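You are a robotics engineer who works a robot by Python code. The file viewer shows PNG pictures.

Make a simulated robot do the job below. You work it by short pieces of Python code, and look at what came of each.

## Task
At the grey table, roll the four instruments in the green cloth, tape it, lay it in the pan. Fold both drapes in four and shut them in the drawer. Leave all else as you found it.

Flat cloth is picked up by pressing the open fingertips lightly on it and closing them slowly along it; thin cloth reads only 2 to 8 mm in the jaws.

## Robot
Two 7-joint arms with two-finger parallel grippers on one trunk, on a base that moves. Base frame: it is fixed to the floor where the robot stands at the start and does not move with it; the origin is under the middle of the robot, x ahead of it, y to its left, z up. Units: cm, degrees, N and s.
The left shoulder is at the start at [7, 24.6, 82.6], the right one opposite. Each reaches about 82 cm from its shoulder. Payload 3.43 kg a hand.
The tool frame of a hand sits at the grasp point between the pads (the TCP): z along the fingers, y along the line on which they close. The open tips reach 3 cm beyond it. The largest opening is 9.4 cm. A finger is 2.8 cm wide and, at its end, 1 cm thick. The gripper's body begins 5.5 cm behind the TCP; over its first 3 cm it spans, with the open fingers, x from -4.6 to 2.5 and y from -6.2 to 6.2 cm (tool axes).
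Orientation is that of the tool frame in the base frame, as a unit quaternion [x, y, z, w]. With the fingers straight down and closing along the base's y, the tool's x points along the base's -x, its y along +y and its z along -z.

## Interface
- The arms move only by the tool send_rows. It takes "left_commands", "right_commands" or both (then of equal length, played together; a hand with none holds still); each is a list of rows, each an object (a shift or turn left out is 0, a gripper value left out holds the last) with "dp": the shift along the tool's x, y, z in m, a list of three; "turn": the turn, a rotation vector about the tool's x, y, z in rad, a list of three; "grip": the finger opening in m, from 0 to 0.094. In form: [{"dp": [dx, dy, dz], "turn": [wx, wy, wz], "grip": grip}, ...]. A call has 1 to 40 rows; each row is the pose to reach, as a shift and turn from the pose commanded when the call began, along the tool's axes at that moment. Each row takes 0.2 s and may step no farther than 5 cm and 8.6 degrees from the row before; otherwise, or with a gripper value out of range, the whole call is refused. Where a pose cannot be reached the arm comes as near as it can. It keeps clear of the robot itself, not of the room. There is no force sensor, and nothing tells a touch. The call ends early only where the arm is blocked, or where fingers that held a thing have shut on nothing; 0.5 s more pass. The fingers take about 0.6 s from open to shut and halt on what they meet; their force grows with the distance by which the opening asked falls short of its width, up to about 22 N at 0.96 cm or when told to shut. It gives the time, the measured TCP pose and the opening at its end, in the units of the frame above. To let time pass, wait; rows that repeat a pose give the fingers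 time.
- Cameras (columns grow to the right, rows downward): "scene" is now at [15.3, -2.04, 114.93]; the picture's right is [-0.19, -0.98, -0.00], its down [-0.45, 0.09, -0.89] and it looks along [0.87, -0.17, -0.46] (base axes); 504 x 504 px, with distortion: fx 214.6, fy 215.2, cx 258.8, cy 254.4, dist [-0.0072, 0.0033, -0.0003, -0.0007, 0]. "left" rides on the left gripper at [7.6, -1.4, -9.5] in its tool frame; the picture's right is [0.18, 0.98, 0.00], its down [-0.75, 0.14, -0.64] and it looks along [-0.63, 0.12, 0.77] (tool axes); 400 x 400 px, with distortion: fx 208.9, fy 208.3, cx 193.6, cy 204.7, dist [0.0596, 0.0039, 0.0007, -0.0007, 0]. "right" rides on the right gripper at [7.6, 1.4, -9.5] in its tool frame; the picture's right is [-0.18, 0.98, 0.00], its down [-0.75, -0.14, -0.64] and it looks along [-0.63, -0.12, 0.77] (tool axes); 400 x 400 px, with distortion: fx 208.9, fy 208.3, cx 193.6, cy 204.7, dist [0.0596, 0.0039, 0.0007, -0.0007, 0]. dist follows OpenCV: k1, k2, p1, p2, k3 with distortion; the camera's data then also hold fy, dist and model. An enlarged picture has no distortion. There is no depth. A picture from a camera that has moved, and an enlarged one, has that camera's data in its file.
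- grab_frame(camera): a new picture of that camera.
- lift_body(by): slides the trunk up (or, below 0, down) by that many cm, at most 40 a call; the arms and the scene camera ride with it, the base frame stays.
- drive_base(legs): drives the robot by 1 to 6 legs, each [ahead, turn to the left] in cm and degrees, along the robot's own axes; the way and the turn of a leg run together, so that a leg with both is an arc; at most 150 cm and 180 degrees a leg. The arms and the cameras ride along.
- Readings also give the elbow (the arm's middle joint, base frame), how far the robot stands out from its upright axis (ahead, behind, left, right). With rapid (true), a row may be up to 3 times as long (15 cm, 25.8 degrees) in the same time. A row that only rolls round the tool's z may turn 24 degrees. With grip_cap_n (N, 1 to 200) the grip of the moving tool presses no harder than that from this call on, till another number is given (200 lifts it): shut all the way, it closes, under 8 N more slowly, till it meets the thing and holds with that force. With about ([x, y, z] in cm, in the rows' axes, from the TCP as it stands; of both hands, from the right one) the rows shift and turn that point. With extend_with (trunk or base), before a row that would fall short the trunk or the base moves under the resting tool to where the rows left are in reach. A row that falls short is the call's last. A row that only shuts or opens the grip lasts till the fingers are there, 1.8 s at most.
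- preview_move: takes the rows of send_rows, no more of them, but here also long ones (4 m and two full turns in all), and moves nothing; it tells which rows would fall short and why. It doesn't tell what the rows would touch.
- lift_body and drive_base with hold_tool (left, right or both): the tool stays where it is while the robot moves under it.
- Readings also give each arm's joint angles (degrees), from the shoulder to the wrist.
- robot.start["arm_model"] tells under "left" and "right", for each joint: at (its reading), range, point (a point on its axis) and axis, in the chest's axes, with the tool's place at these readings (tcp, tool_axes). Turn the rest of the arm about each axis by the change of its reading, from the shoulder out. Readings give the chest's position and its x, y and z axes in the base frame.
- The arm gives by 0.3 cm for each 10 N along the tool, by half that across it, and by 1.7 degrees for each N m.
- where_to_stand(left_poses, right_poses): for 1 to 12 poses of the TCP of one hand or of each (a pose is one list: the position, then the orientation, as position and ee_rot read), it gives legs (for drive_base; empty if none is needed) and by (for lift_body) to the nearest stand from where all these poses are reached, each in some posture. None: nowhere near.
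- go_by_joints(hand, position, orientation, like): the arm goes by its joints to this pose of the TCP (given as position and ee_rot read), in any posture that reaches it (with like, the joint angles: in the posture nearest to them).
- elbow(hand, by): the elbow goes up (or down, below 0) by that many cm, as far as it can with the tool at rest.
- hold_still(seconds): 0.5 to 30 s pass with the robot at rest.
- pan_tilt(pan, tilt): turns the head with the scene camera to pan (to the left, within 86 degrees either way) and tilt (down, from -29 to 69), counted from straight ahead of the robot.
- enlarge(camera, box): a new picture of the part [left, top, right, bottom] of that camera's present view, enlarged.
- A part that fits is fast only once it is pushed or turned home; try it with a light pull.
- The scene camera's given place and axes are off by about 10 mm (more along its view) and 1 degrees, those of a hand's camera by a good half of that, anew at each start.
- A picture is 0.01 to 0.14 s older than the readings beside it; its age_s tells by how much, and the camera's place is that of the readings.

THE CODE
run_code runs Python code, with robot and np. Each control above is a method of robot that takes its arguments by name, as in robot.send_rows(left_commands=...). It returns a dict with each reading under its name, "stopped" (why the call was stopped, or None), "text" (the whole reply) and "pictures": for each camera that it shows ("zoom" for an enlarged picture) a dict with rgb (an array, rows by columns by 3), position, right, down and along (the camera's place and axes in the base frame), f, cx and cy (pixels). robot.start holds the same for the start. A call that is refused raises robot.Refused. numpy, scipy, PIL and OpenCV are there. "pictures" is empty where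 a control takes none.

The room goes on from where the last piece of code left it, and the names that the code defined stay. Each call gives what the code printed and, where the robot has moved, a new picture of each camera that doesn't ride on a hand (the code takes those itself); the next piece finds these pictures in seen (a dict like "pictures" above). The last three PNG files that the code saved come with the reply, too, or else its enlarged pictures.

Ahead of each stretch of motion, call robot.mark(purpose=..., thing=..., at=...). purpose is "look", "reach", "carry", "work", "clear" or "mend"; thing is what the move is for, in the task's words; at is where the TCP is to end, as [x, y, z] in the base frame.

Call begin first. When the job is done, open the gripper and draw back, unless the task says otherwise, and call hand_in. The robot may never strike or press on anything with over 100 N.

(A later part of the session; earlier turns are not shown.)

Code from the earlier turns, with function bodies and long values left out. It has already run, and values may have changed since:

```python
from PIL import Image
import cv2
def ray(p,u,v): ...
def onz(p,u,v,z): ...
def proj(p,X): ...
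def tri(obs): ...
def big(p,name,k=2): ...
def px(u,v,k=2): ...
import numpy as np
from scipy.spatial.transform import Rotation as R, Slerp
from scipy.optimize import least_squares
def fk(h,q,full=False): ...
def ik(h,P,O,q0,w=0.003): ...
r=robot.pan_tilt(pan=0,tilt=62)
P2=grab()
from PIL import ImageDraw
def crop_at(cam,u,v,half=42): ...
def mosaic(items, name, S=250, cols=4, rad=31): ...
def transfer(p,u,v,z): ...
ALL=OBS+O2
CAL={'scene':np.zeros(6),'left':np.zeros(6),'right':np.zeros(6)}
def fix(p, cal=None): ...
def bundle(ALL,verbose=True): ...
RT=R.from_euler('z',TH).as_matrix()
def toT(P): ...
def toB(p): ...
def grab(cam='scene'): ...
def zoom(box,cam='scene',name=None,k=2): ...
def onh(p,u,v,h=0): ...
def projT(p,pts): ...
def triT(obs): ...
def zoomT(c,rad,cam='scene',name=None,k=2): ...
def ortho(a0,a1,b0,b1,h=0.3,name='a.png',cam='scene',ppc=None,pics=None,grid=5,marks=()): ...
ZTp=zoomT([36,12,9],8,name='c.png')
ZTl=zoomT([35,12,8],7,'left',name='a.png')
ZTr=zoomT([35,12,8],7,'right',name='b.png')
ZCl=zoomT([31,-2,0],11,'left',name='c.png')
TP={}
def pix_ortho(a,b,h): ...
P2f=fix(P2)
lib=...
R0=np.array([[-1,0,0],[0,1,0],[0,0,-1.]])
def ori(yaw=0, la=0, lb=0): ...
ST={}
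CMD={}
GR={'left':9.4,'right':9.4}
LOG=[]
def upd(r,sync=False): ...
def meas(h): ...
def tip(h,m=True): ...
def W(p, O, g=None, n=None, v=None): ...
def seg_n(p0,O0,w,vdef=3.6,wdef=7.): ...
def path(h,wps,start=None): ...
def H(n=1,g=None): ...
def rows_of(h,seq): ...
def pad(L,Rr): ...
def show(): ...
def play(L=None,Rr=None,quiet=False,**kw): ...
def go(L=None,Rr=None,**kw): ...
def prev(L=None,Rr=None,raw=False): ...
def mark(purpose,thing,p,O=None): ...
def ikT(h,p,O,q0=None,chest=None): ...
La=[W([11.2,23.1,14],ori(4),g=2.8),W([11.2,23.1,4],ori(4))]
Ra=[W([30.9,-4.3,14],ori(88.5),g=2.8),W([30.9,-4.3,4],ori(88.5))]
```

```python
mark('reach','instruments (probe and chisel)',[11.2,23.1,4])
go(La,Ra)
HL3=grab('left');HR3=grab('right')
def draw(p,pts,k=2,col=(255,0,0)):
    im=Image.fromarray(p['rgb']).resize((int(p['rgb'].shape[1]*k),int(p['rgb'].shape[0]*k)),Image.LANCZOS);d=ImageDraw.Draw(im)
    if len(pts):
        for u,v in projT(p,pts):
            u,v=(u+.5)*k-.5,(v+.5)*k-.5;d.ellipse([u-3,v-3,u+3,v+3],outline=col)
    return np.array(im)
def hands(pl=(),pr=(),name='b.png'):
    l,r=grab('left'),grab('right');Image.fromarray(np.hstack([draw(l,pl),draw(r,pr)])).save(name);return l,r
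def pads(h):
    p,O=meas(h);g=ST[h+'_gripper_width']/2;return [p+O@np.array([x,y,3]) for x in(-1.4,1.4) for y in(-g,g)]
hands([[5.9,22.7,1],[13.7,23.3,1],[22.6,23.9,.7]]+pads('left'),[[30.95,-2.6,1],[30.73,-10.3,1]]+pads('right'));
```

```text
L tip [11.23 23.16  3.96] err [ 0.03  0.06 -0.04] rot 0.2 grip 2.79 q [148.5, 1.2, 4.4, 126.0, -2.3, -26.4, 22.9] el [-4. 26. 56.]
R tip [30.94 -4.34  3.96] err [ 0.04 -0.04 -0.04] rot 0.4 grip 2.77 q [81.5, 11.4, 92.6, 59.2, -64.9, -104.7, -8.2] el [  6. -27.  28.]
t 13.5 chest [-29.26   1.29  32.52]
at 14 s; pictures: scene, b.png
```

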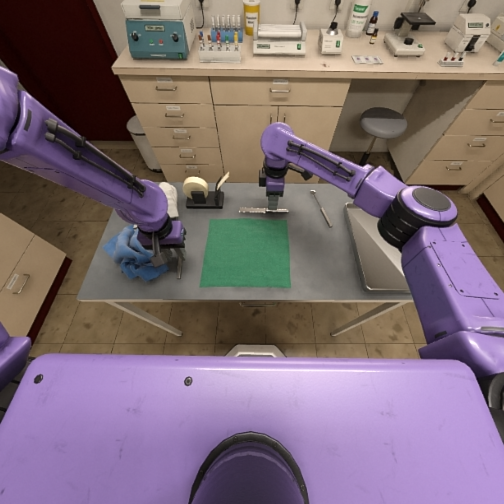

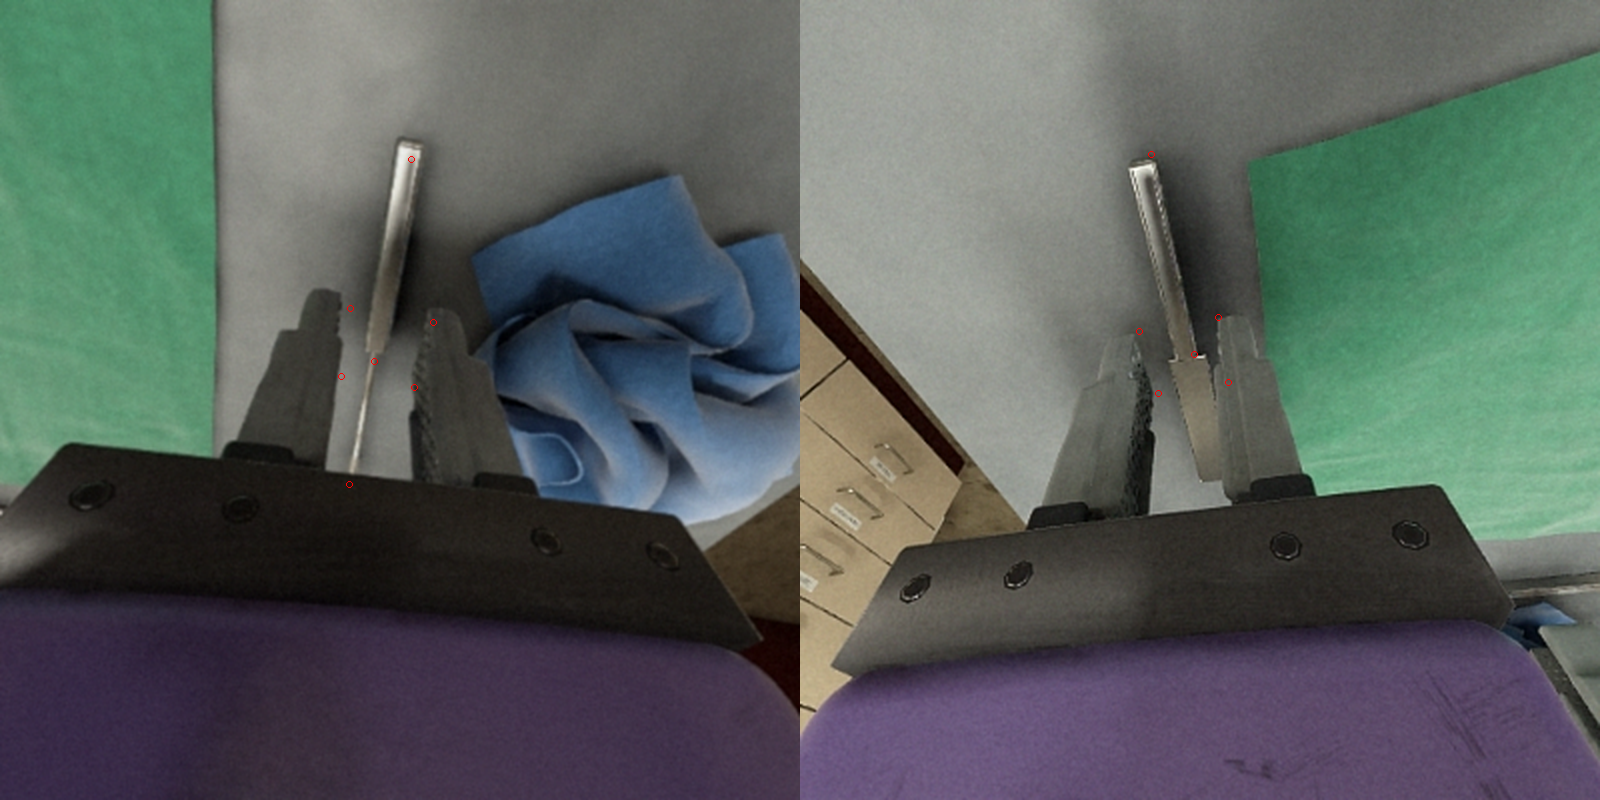

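```python
C3={}
C3['L1']=zoomT([7.5,24,1],4,'left');C3['L2']=zoomT(tip('left'),3.2,'left')
C3['R1']=zoomT([28.8,-9,1],4,'right');C3['R2']=zoomT(tip('right'),3.2,'right')
C3['S1']=zoomT([7.5,24,1],6);C3['S2']=zoomT([30,-6,2],7)
def pair(ps,name,S=800):
    Image.fromarray(np.hstack([cv2.resize(p['rgb'] if isinstance(p,dict) else p,(S,S),interpolation=cv2.INTER_CUBIC) for p in ps])).save(name)
pair([C3['L1'],C3['L2']],'a.png');pair([C3['R1'],C3['R2']],'b.png');pair([C3['S1'],C3['S2']],'c.png')
```

```text
at 14 s; pictures: a.png, b.png, c.png
```

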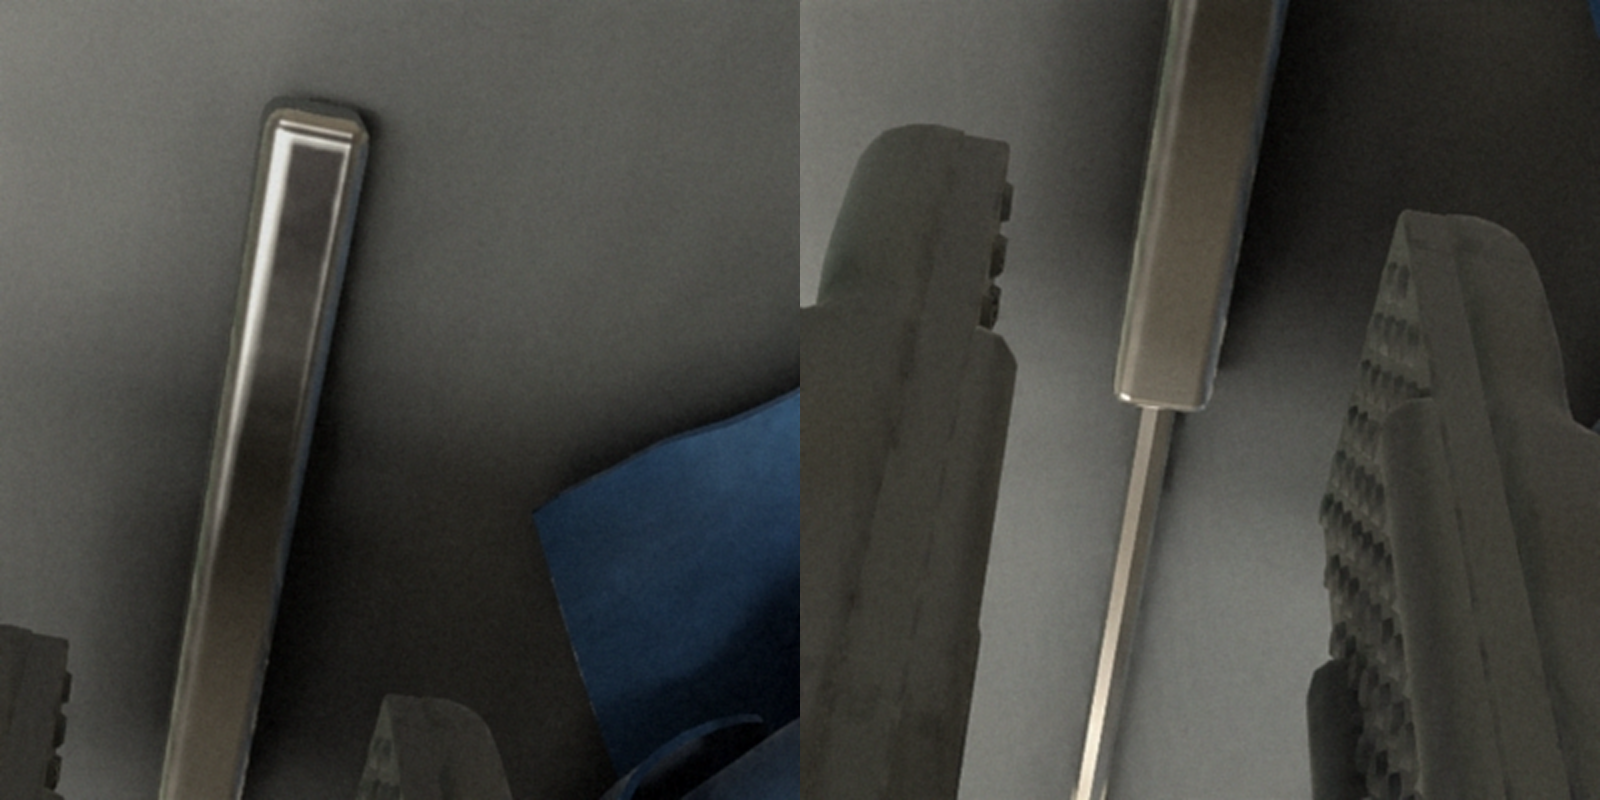

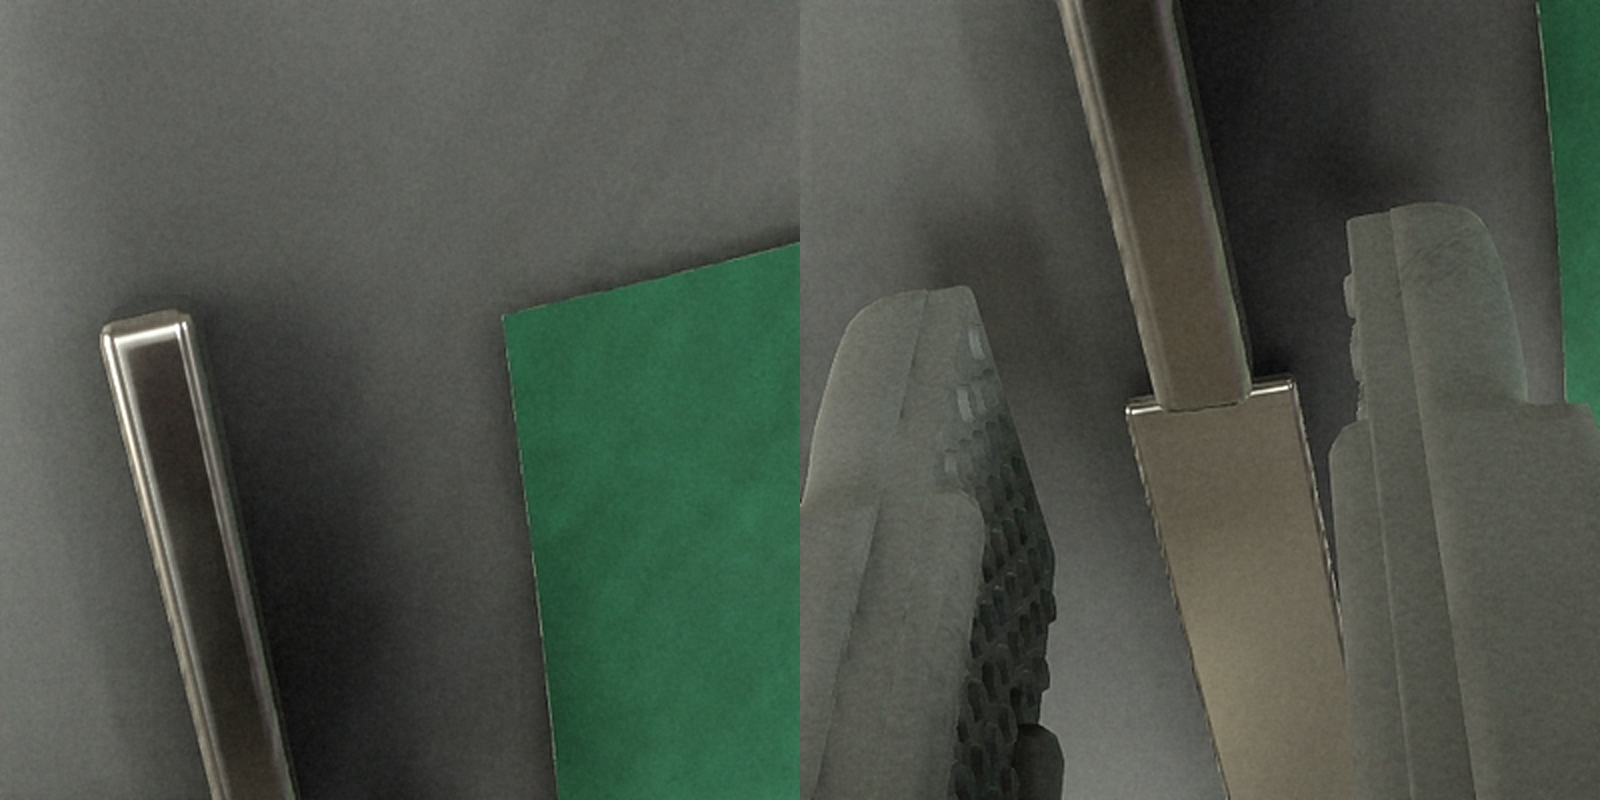

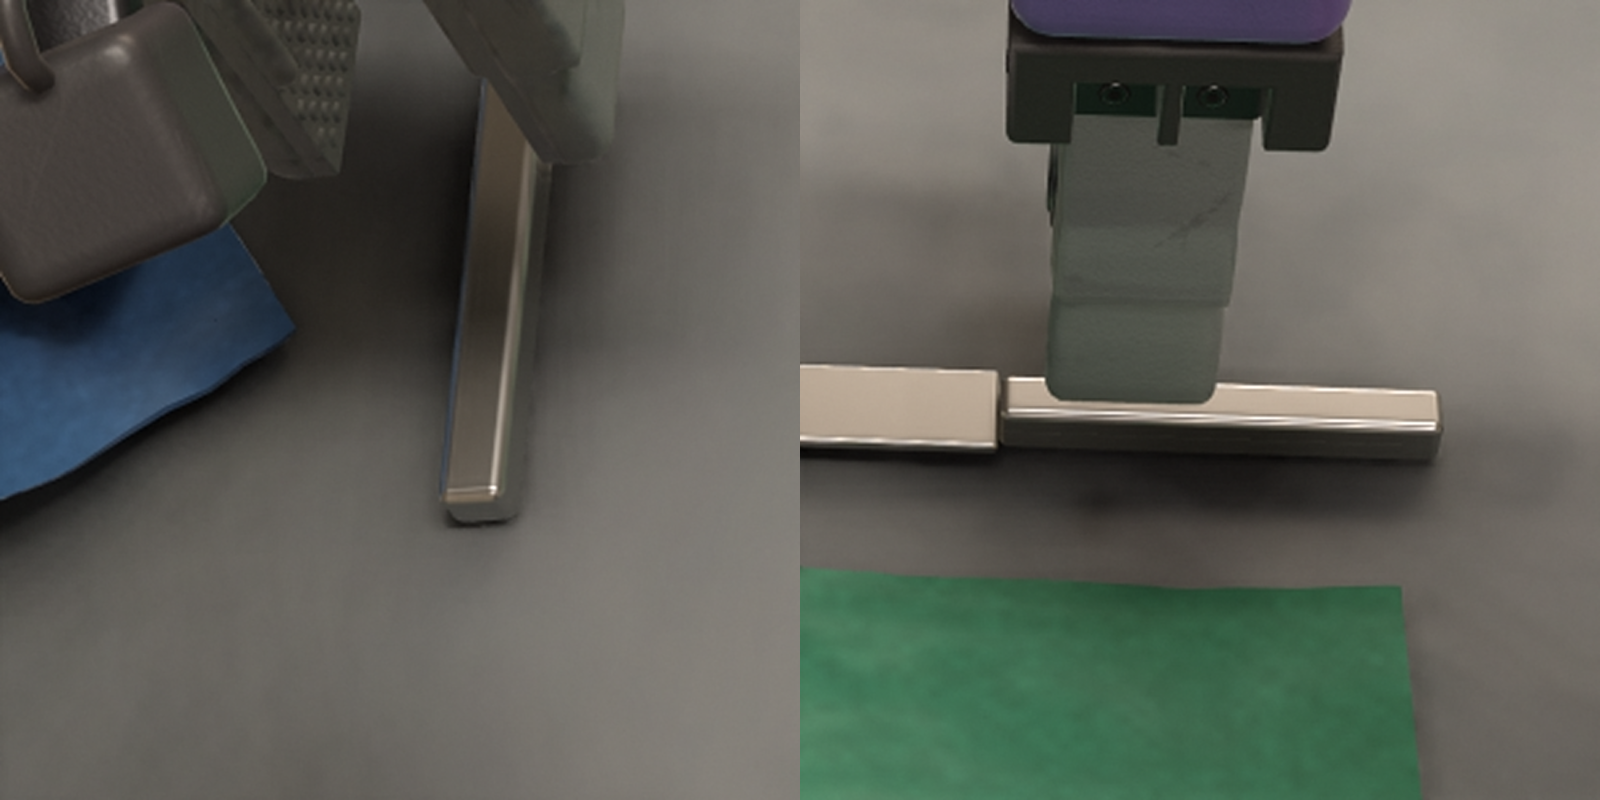

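```python
def pp(p,u,v,S=800): return np.array(px(u,v,S/p['rgb'].shape[0]))
for n,k_,u,v in(('prE','L1',318,128),('prE','S1',471,493),('bl1','L1',533,513),('bl1','S1',295,326),('g3','R1',503,315),('g3','S2',601,587),('chE','R1',146,325),('chE','S2',639,410)):
    ALL.append([n,C3[k_],pp(C3[k_],u,v)])
for n,a,b in(('tipN',(654,436),(244,375)),('tipF',(665,327),(221,524)),('rootN',(423,709),(489,318))):
    ALL+=[[n,ZTp,px(*a)],[n,ZTl,px(*b)]]
ALL.append(['tipF',ZTr,px(341,649)])
def poseB(h): return np.array(ST[h+'_position']),R.from_quat(ST[h+'_ee_rot']).as_matrix(),ST[h+'_gripper_width']
TOOL=[(C3['L2'],pp(C3['L2'],210,143),poseB('left'),-1),(C3['L2'],pp(C3['L2'],602,212),poseB('left'),1),(C3['R2'],pp(C3['R2'],172,287),poseB('right'),-1),(C3['R2'],pp(C3['R2'],547,218),poseB('right'),1),(C3['S1'],pp(C3['S1'],338,175),poseB('left'),1),(C3['S1'],pp(C3['S1'],541,161),poseB('left'),-1)]
def bundle(ALL,TOOL):
    names=sorted({o[0] for o in ALL});X0=[tri([(fix(o[1]),*o[2]) for o in ALL if o[0]==n])[0] for n in names]
    def f(x):
        cal={'scene':x[:6],'left':x[6:12],'right':x[12:18]};X=dict(zip(names,x[21:].reshape(-1,3)));res=[];w,dl,zz=x[18:21]
        for n,p,uv in ALL:
            o,d=ray(fix(p,cal),*uv);v=X[n]-o;res+=list(np.cross(d,v)/(0.04+0.0006*np.linalg.norm(v)))
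        for p,uv,(P,O,g),sg in TOOL:
            o,d=ray(fix(p,cal),*uv);v=P+O@[w,sg*(g/2+dl),zz]-o;res+=list(np.cross(d,v)/(0.02+0.001*np.linalg.norm(v)))
        res+=list(x[:6]/[.6,.6,1,.7,.7,.7])+list(x[6:12]/[.35,.35,.6,.45,.45,.45])+list(x[12:18]/[.35,.35,.6,.45,.45,.45])+[(w-1.3)/.1,(dl-.05)/.08,(zz-3)/.08]
        zs=np.array([X[n][2] for n in('FL','FR','BL','BR')]);res+=list((zs-zs.mean())/.02)
        return np.array(res)
    s=least_squares(f,np.r_[CAL['scene'],CAL['left'],CAL['right'],1.3,.05,3,np.ravel(X0)])
    sd=np.sqrt(np.diag(np.linalg.inv(s.jac.T@s.jac)))
    CAL.update(scene=s.x[:6],left=s.x[6:12],right=s.x[12:18]);X=dict(zip(names,s.x[21:].reshape(-1,3)))
    print(CAL,s.x[18:21],'\nsd',sd[:18],'rms',np.sqrt(np.mean(s.fun**2)))
    for i,n in enumerate(names):print(n,toT(X[n]),sd[21+3*i:24+3*i])
    print(np.linalg.norm(s.fun[:3*len(ALL+TOOL)].reshape(-1,3),axis=1));return X
X=bundle(ALL,TOOL)
```

```text
{'scene': array([ 0.31,  0.99,  1.06,  0.69,  0.27, -1.16]), 'left': array([ 0.24,  0.64, -0.07,  0.11,  0.09,  0.  ]), 'right': array([ 0.13, -0.2 , -0.99, -0.38, -0.2 ,  0.19])} [1.36 0.09 3.  ] 
sd [0.13 0.12 0.18 0.09 0.1  0.08 0.04 0.09 0.19 0.13 0.12 0.15 0.05 0.08 0.17 0.13 0.13 0.12] rms 0.3976349070583679
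BL [44.75 50.05  0.11] [0.2  0.14 0.1 ]
BR [ 44.99 -49.68   0.11] [0.21 0.25 0.1 ]
FL [-0.06 50.    0.11] [0.14 0.14 0.1 ]
FR [  0.14 -49.77   0.11] [0.15 0.19 0.1 ]
bl1 [ 8.79 26.15  0.76] [0.24 0.15 0.56]
chE [ 31.02 -10.19   0.86] [0.07 0.09 0.22]
g1 [ 3.4  16.79  0.44] [0.14 0.07 0.13]
g2 [ 3.29 -9.12  0.64] [0.1  0.08 0.12]
g3 [27.48 -9.39  0.34] [0.06 0.08 0.13]
g4 [27.53 16.57  0.31] [0.1  0.07 0.12]
prE [ 5.93 22.87  1.07] [0.12 0.06 0.31]
rootN [34.05 13.6   6.89] [0.14 0.07 0.23]
tipF [36.47  9.3  12.46] [0.12 0.07 0.17]
tipN [34.1   9.31 12.4 ] [0.13 0.07 0.21]
[0.58 0.49 0.42 0.17 0.28 0.18 0.36 0.42 0.22 0.21 0.34 0.13 0.09 0.44 0.8  0.16 0.45 0.67 0.47 0.57 0.49 0.12 0.1  0.24 0.36 0.53 0.11 0.35 0.17
 0.45 1.44 0.06 0.09 0.02 0.03 0.81 0.7  0.3  0.51 0.46 0.38 0.8  0.34 0.24 0.21 0.64 0.18 0.17 0.43 0.71 0.54 0.95]
at 14 s; pictures: none, as the robot has not moved
```

```python
ZT=85.1;upd({},True);show()
# re-express the earlier measurements with the new calibration
P2n=fix(P2f)
def re(a,b,h_old=0.8,h=0.95): return onh(P2n,*projT(P2f,[[a,b,h_old]])[0],h)
HK=[re(26.7,43.45),re(34.5,43.55)];MI=[re(24.5,-23.9),re(31.9,-21.9)];PR=[re(5.9,22.7),re(13.7,23.3)];CH=[re(30.73,-10.3),re(30.95,-2.6)]
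print(HK,MI,PR,CH)
mark('reach','instruments (probe and chisel)',[11.2,23.25,.2])
go([W([11.2,23.25,.2],ori(4),n=3),H(1),H(1,g=0),H(2)],[W([31.15,-4.2,.2],ori(88.5),n=3),H(1),H(1,g=0),H(2)])
mark('carry','instruments (probe and chisel)',[16.2,6.3,3])
go([W([11.4,23,4],ori(2),n=2),W([16.2,6.3,3],ori(-90),v=3)],[W([31,-4.4,4],ori(88.5),n=2),W([27,-7,6],ori(90),n=8)])
hands();
```

```text
L tip [11.23 23.16  3.86] err [0. 0. 0.] rot 0.0 grip 2.79 q [148.5, 1.2, 4.4, 126.0, -2.3, -26.4, 22.9] el [-4. 26. 56.]
R tip [30.94 -4.34  3.86] err [0. 0. 0.] rot 0.0 grip 2.77 q [81.5, 11.4, 92.6, 59.2, -64.9, -104.7, -8.2] el [  6. -27.  28.]
t 13.5 chest [-29.26   1.29  32.42]
[array([26.71, 43.67,  0.95]), array([34.53, 43.78,  0.95])] [array([ 24.63, -23.76,   0.95]), array([ 32.05, -21.76,   0.95])] [array([ 5.91, 22.88,  0.95]), array([13.72, 23.49,  0.95])] [array([ 30.85, -10.13,   0.95]), array([31.06, -2.41,  0.95])]
L tip [11.17 23.24  0.21] err [-0.03 -0.01  0.01] rot 0.2 grip 0.9 q [141.3, 0.3, 3.8, 124.0, -4.0, -20.2, 21.3] el [-2. 25. 53.]
R tip [31.06 -4.17  0.25] err [-0.09  0.03  0.05] rot 0.5 grip 0.9 q [77.5, 9.5, 93.2, 55.2, -69.1, -101.1, -12.3] el [  6. -26.  26.]
t 15.5 chest [-29.31   1.28  32.48]
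L tip [16.25  6.31  3.01] err [0.05 0.01 0.01] rot 0.5 grip 0.9 q [131.1, 0.2, 31.4, 103.4, -26.4, -45.1, -24.0] el [ 2. 24. 50.]
R tip [26.95 -7.03  6.03] err [-0.05 -0.03  0.03] rot 0.6 grip 0.9 q [83.3, 22.8, 92.3, 77.3, -61.4, -107.0, -2.5] el [  5. -32.  29.]
t 19.3 chest [-29.27   1.27  32.44]
at 19 s; pictures: scene, b.png
```

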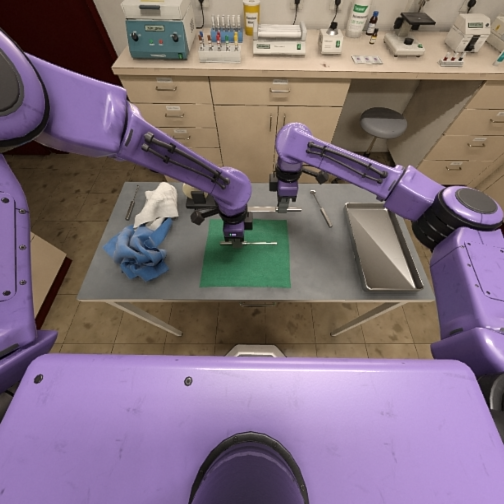

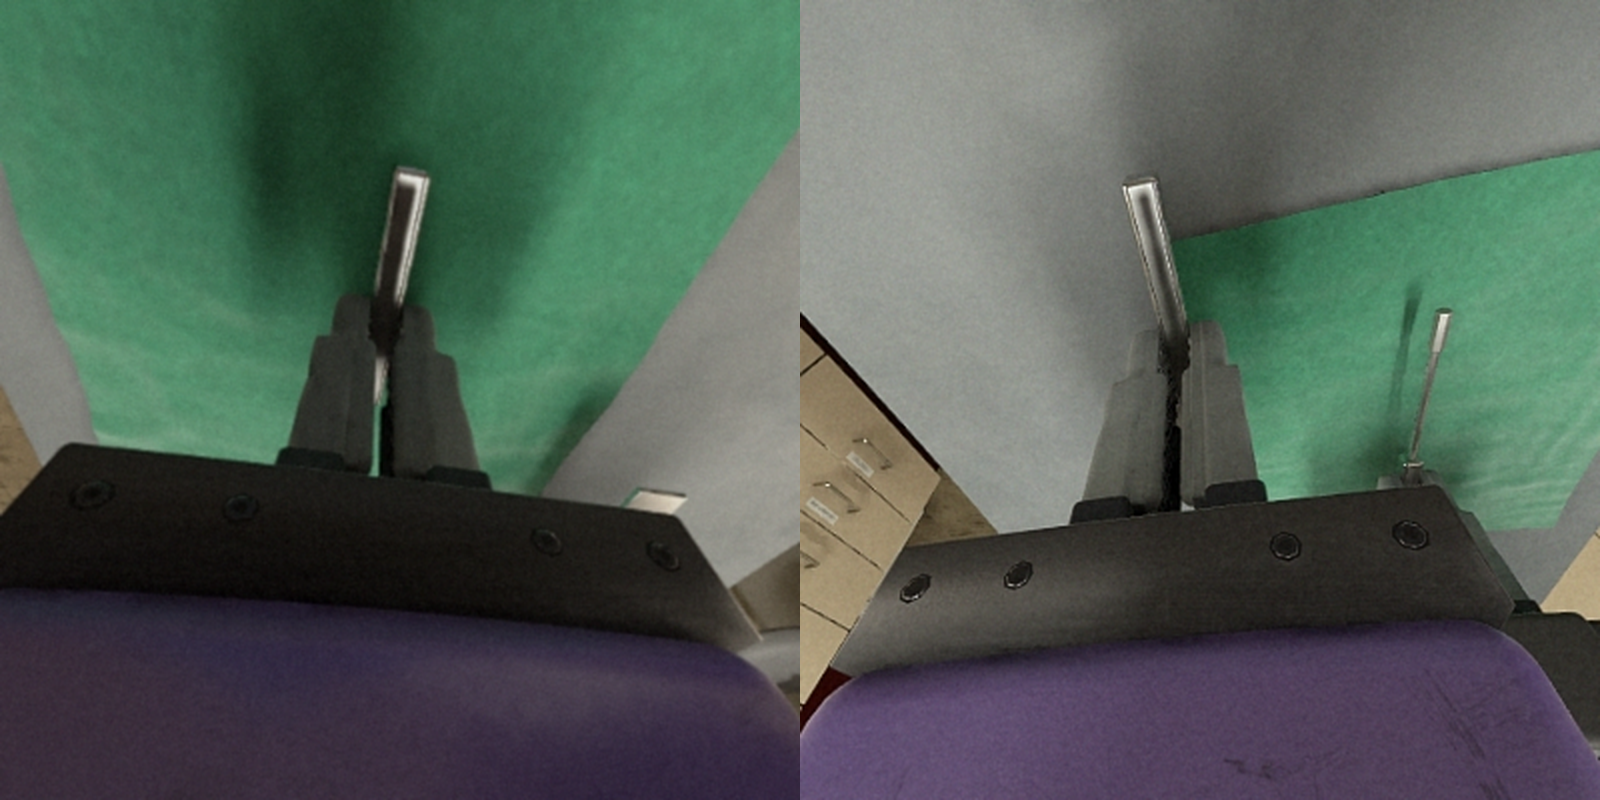

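```python
mark('carry','probe onto the green cloth',[16.3,6.7,.5])
go([W([16.3,6.7,.5],ori(-90),n=2),H(1),H(1,g=1.7),H(1)],quiet=True)
mark('carry','chisel onto the green cloth',[18.2,1.2,.55])
go([W([16.3,7,5],ori(-90),n=2),W([20,28,11],ori(-45),g=2.5),W([30.5,42.5,11],ori(-7)),W([32,43.75,4],ori(1),n=3)],
   [H(4),W([18.6,0.8,3.5],ori(90),n=4),W([18.2,1.2,.55],ori(90),n=3),H(1),H(1,g=1.6),H(1)],quiet=True)
mark('reach','hook and mirror',[29.75,-22.4,4])
go(None,[W([18.2,1,5],ori(90),n=2),W([29.75,-22.4,4],ori(15),g=2.8)])
hands([HK[0],HK[1]]+pads('left'),[MI[0],MI[1]]+pads('right'))
ortho(10,30,-12,20,h=1.2,name='a.png');
```

```text
L tip [31.93 43.82  3.95] err [-0.07  0.07 -0.05] rot 0.1 grip 2.4 q [117.0, 23.6, 1.2, 59.5, 4.1, -66.2, 7.1] el [ 3. 37. 42.]
R tip [ 29.78 -22.38   4.  ] err [0.03 0.02 0.  ] rot 0.5 grip 2.79 q [86.1, 39.0, 85.0, 76.0, -60.8, -98.3, 51.0] el [  1. -40.  31.]
t 28.1 chest [-29.29   1.3   32.65]
a.png: a=30-y/40.62, b=20-x/40.62
at 28 s; pictures: scene, b.png, a.png
```

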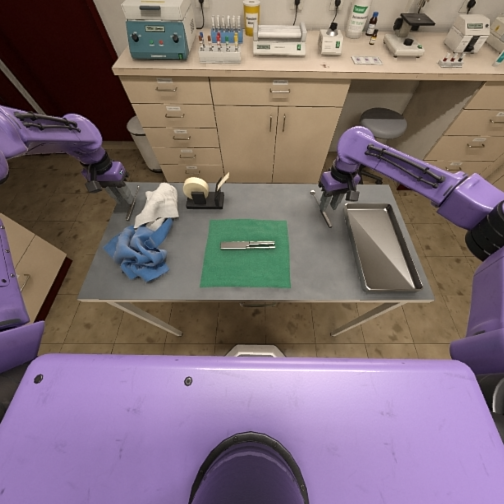

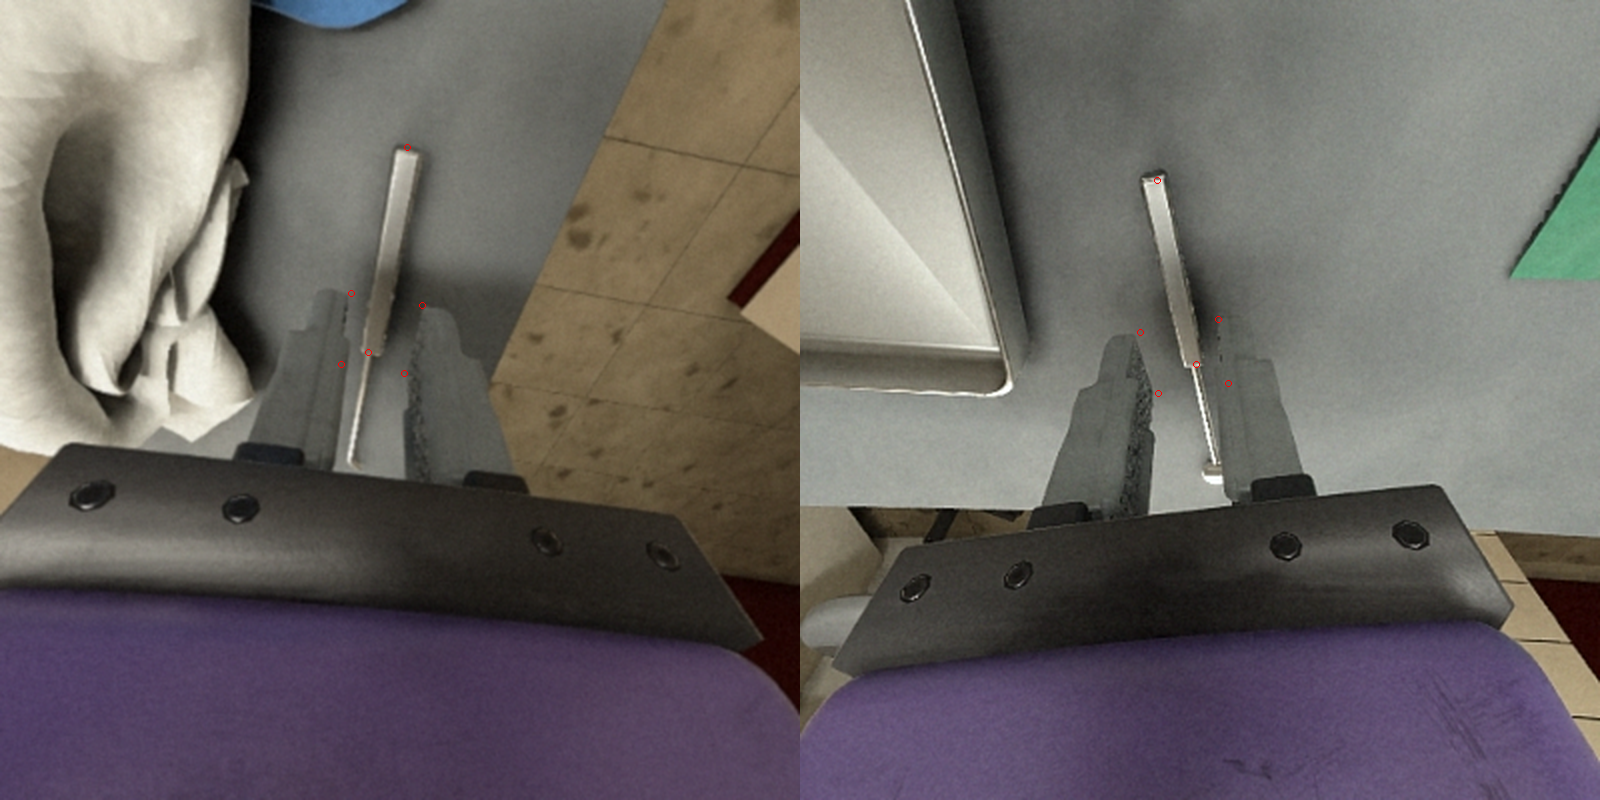

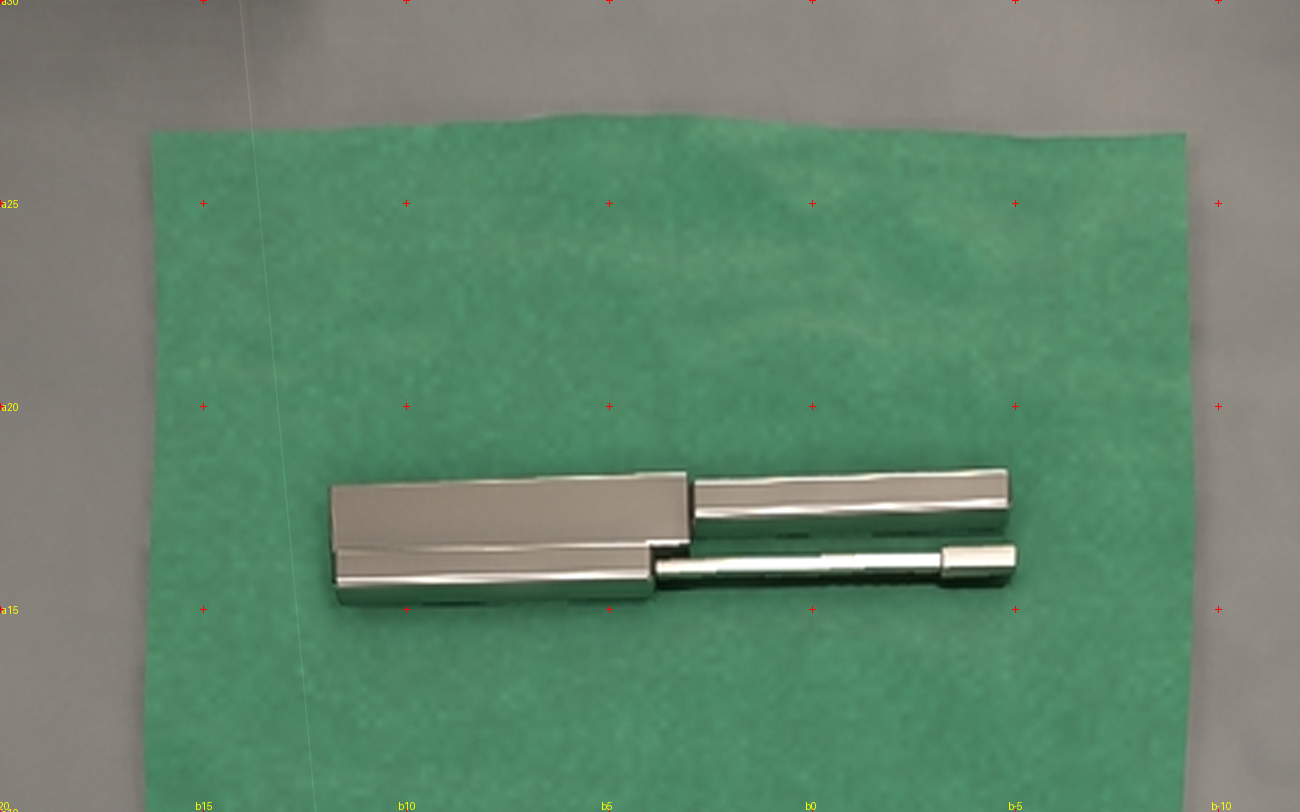

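```python
WH1=[grab('left'),zoomT([33,36,2],9,'left',name='c.png')]
mark('reach','hook and mirror',[32,43.8,.2])
go([W([32.05,43.8,.2],ori(1),n=3),H(1),H(1,g=0),H(2)],[W([29.75,-22.45,.2],ori(15),n=3),H(1),H(1,g=0),H(2)])
mark('carry','mirror and hook onto the green cloth',[17.8,.6,1.5])
go([W([32,43.7,5],ori(1),n=2),W([26,41,10],ori(-10),n=3),W([16.2,24,8],ori(-75),n=11),W([16.2,19,6],ori(-88.5),n=6)],
   [W([29.6,-22.3,4],ori(16),n=2),W([17.8,.4,4],ori(91),n=11),W([17.8,.6,1.5],ori(91),n=3),H(1),H(1,g=1.6),H(1),W([17.8,.2,6],ori(91),n=2)],quiet=True)
mark('carry','hook onto the green cloth',[16.15,6.5,1.5])
go([W([16.15,6.7,4],ori(-89),n=5),W([16.15,6.5,1.5],ori(-89),n=3),H(1),H(1,g=1.6),H(1),W([16.15,7,6],ori(-89),n=2)],
   [W([25,-7,6],ori(90),g=3,n=4)],quiet=True)
mark('reach','far edge of the green cloth',[25.3,9.5,4])
go([W([25.3,10,4],ori(-90),g=3,n=4)],[W([25.3,-2.7,4],ori(90),n=4)])
hands();zoomT([17,3.6,1],13,name='a.png');
```

```text
L tip [32.01 43.82  0.17] err [-0.04  0.02 -0.03] rot 0.2 grip 0.9 q [111.6, 23.5, 2.2, 56.7, 4.1, -63.4, 5.7] el [ 4. 37. 39.]
R tip [ 29.74 -22.44   0.16] err [-0.01  0.01 -0.04] rot 0.5 grip 0.9 q [82.2, 38.0, 84.9, 74.1, -64.7, -94.1, 48.7] el [  1. -39.  29.]
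t 30.5 chest [-29.29   1.27  32.45]
L tip [25.29 10.09  4.02] err [-0.01  0.09  0.02] rot 0.3 grip 3.01 q [122.6, 5.2, 30.4, 84.7, -22.4, -57.9, -33.1] el [ 4. 27. 46.]
R tip [25.21 -2.67  4.05] err [-0.09  0.03  0.05] rot 0.6 grip 2.99 q [81.0, 17.4, 91.8, 76.7, -64.4, -105.6, 1.6] el [  5. -30.  28.]
t 40.1 chest [-29.3    1.28  32.49]
at 40 s; pictures: scene, c.png, b.png, a.png
```

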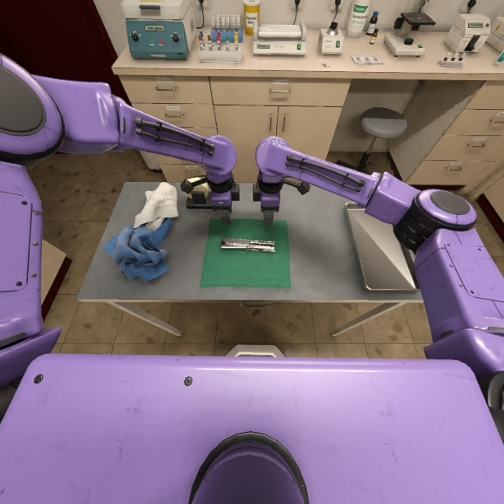

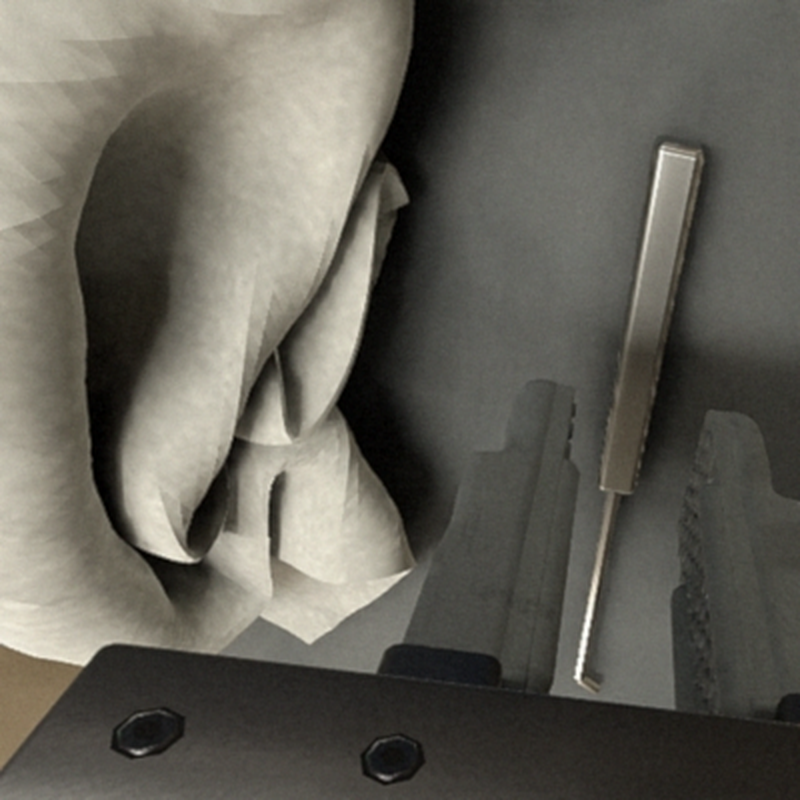

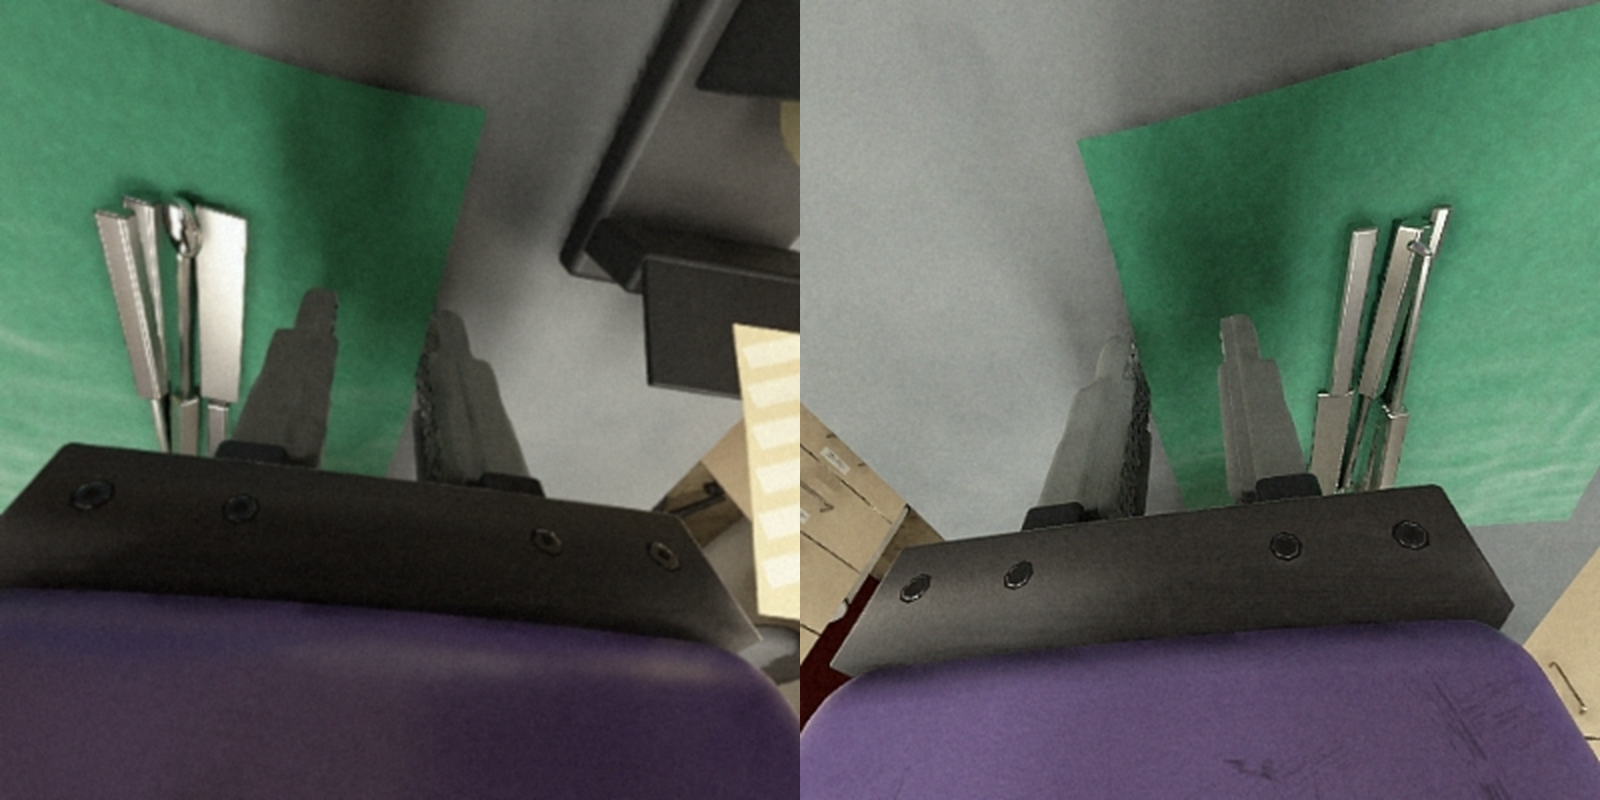

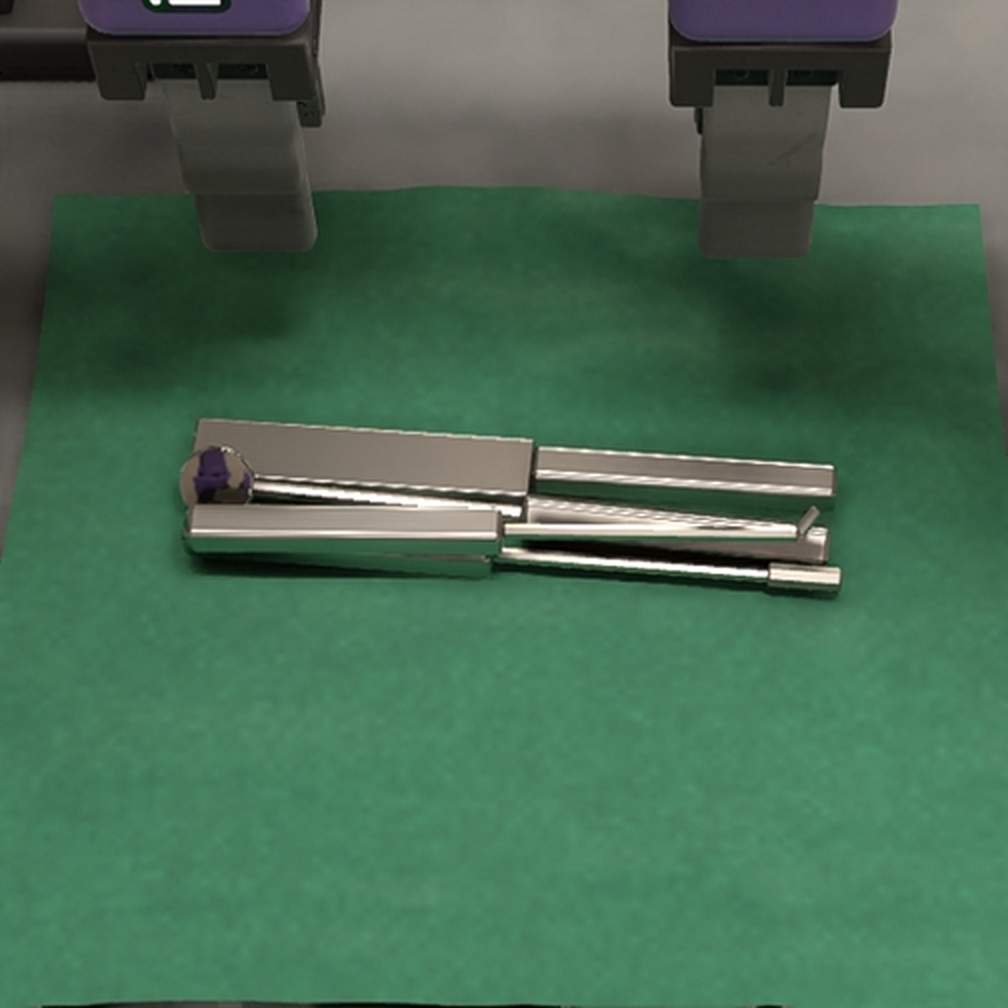

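```python
mark('reach','far edge of the green cloth',[25,10,0])
go([W([24.95,10,.8],ori(-90),n=2),W([24.95,10,0],ori(-90),n=2),H(1)],[W([24.9,-2.7,.8],ori(90),n=2),W([24.9,-2.7,0],ori(90),n=2),H(1)])
hands(name='a.png')
mark('work','pinch the green cloth',[23.8,10,0])
go([W([23.9,10,0],ori(-90),g=0,n=6),H(2)],[W([23.85,-2.7,0],ori(90),g=0,n=6),H(2)])
hands();zoomT([22,3.6,1],14,name='c.png');
```

```text
L tip [25.03  9.99  0.07] err [ 0.08 -0.01  0.07] rot 0.3 grip 3.01 q [117.8, 4.3, 29.7, 83.6, -26.3, -53.6, -32.7] el [ 5. 26. 44.]
R tip [24.83 -2.69  0.06] err [-0.07  0.01  0.06] rot 0.5 grip 2.99 q [77.9, 17.1, 89.6, 75.8, -68.9, -100.4, -0.9] el [  5. -30.  26.]
t 41.3 chest [-29.3    1.27  32.43]
L tip [23.93 10.    0.08] err [ 0.03 -0.    0.08] rot 0.3 grip 0.0 q [119.4, 4.3, 29.2, 86.7, -27.2, -51.6, -31.9] el [ 5. 26. 44.]
R tip [23.79 -2.67  0.05] err [-0.06  0.03  0.05] rot 0.4 grip 0.0 q [78.2, 18.3, 88.8, 79.0, -69.0, -100.0, 1.0] el [  5. -30.  27.]
t 43.0 chest [-29.31   1.27  32.43]
at 43 s; pictures: scene, a.png, b.png, c.png
```

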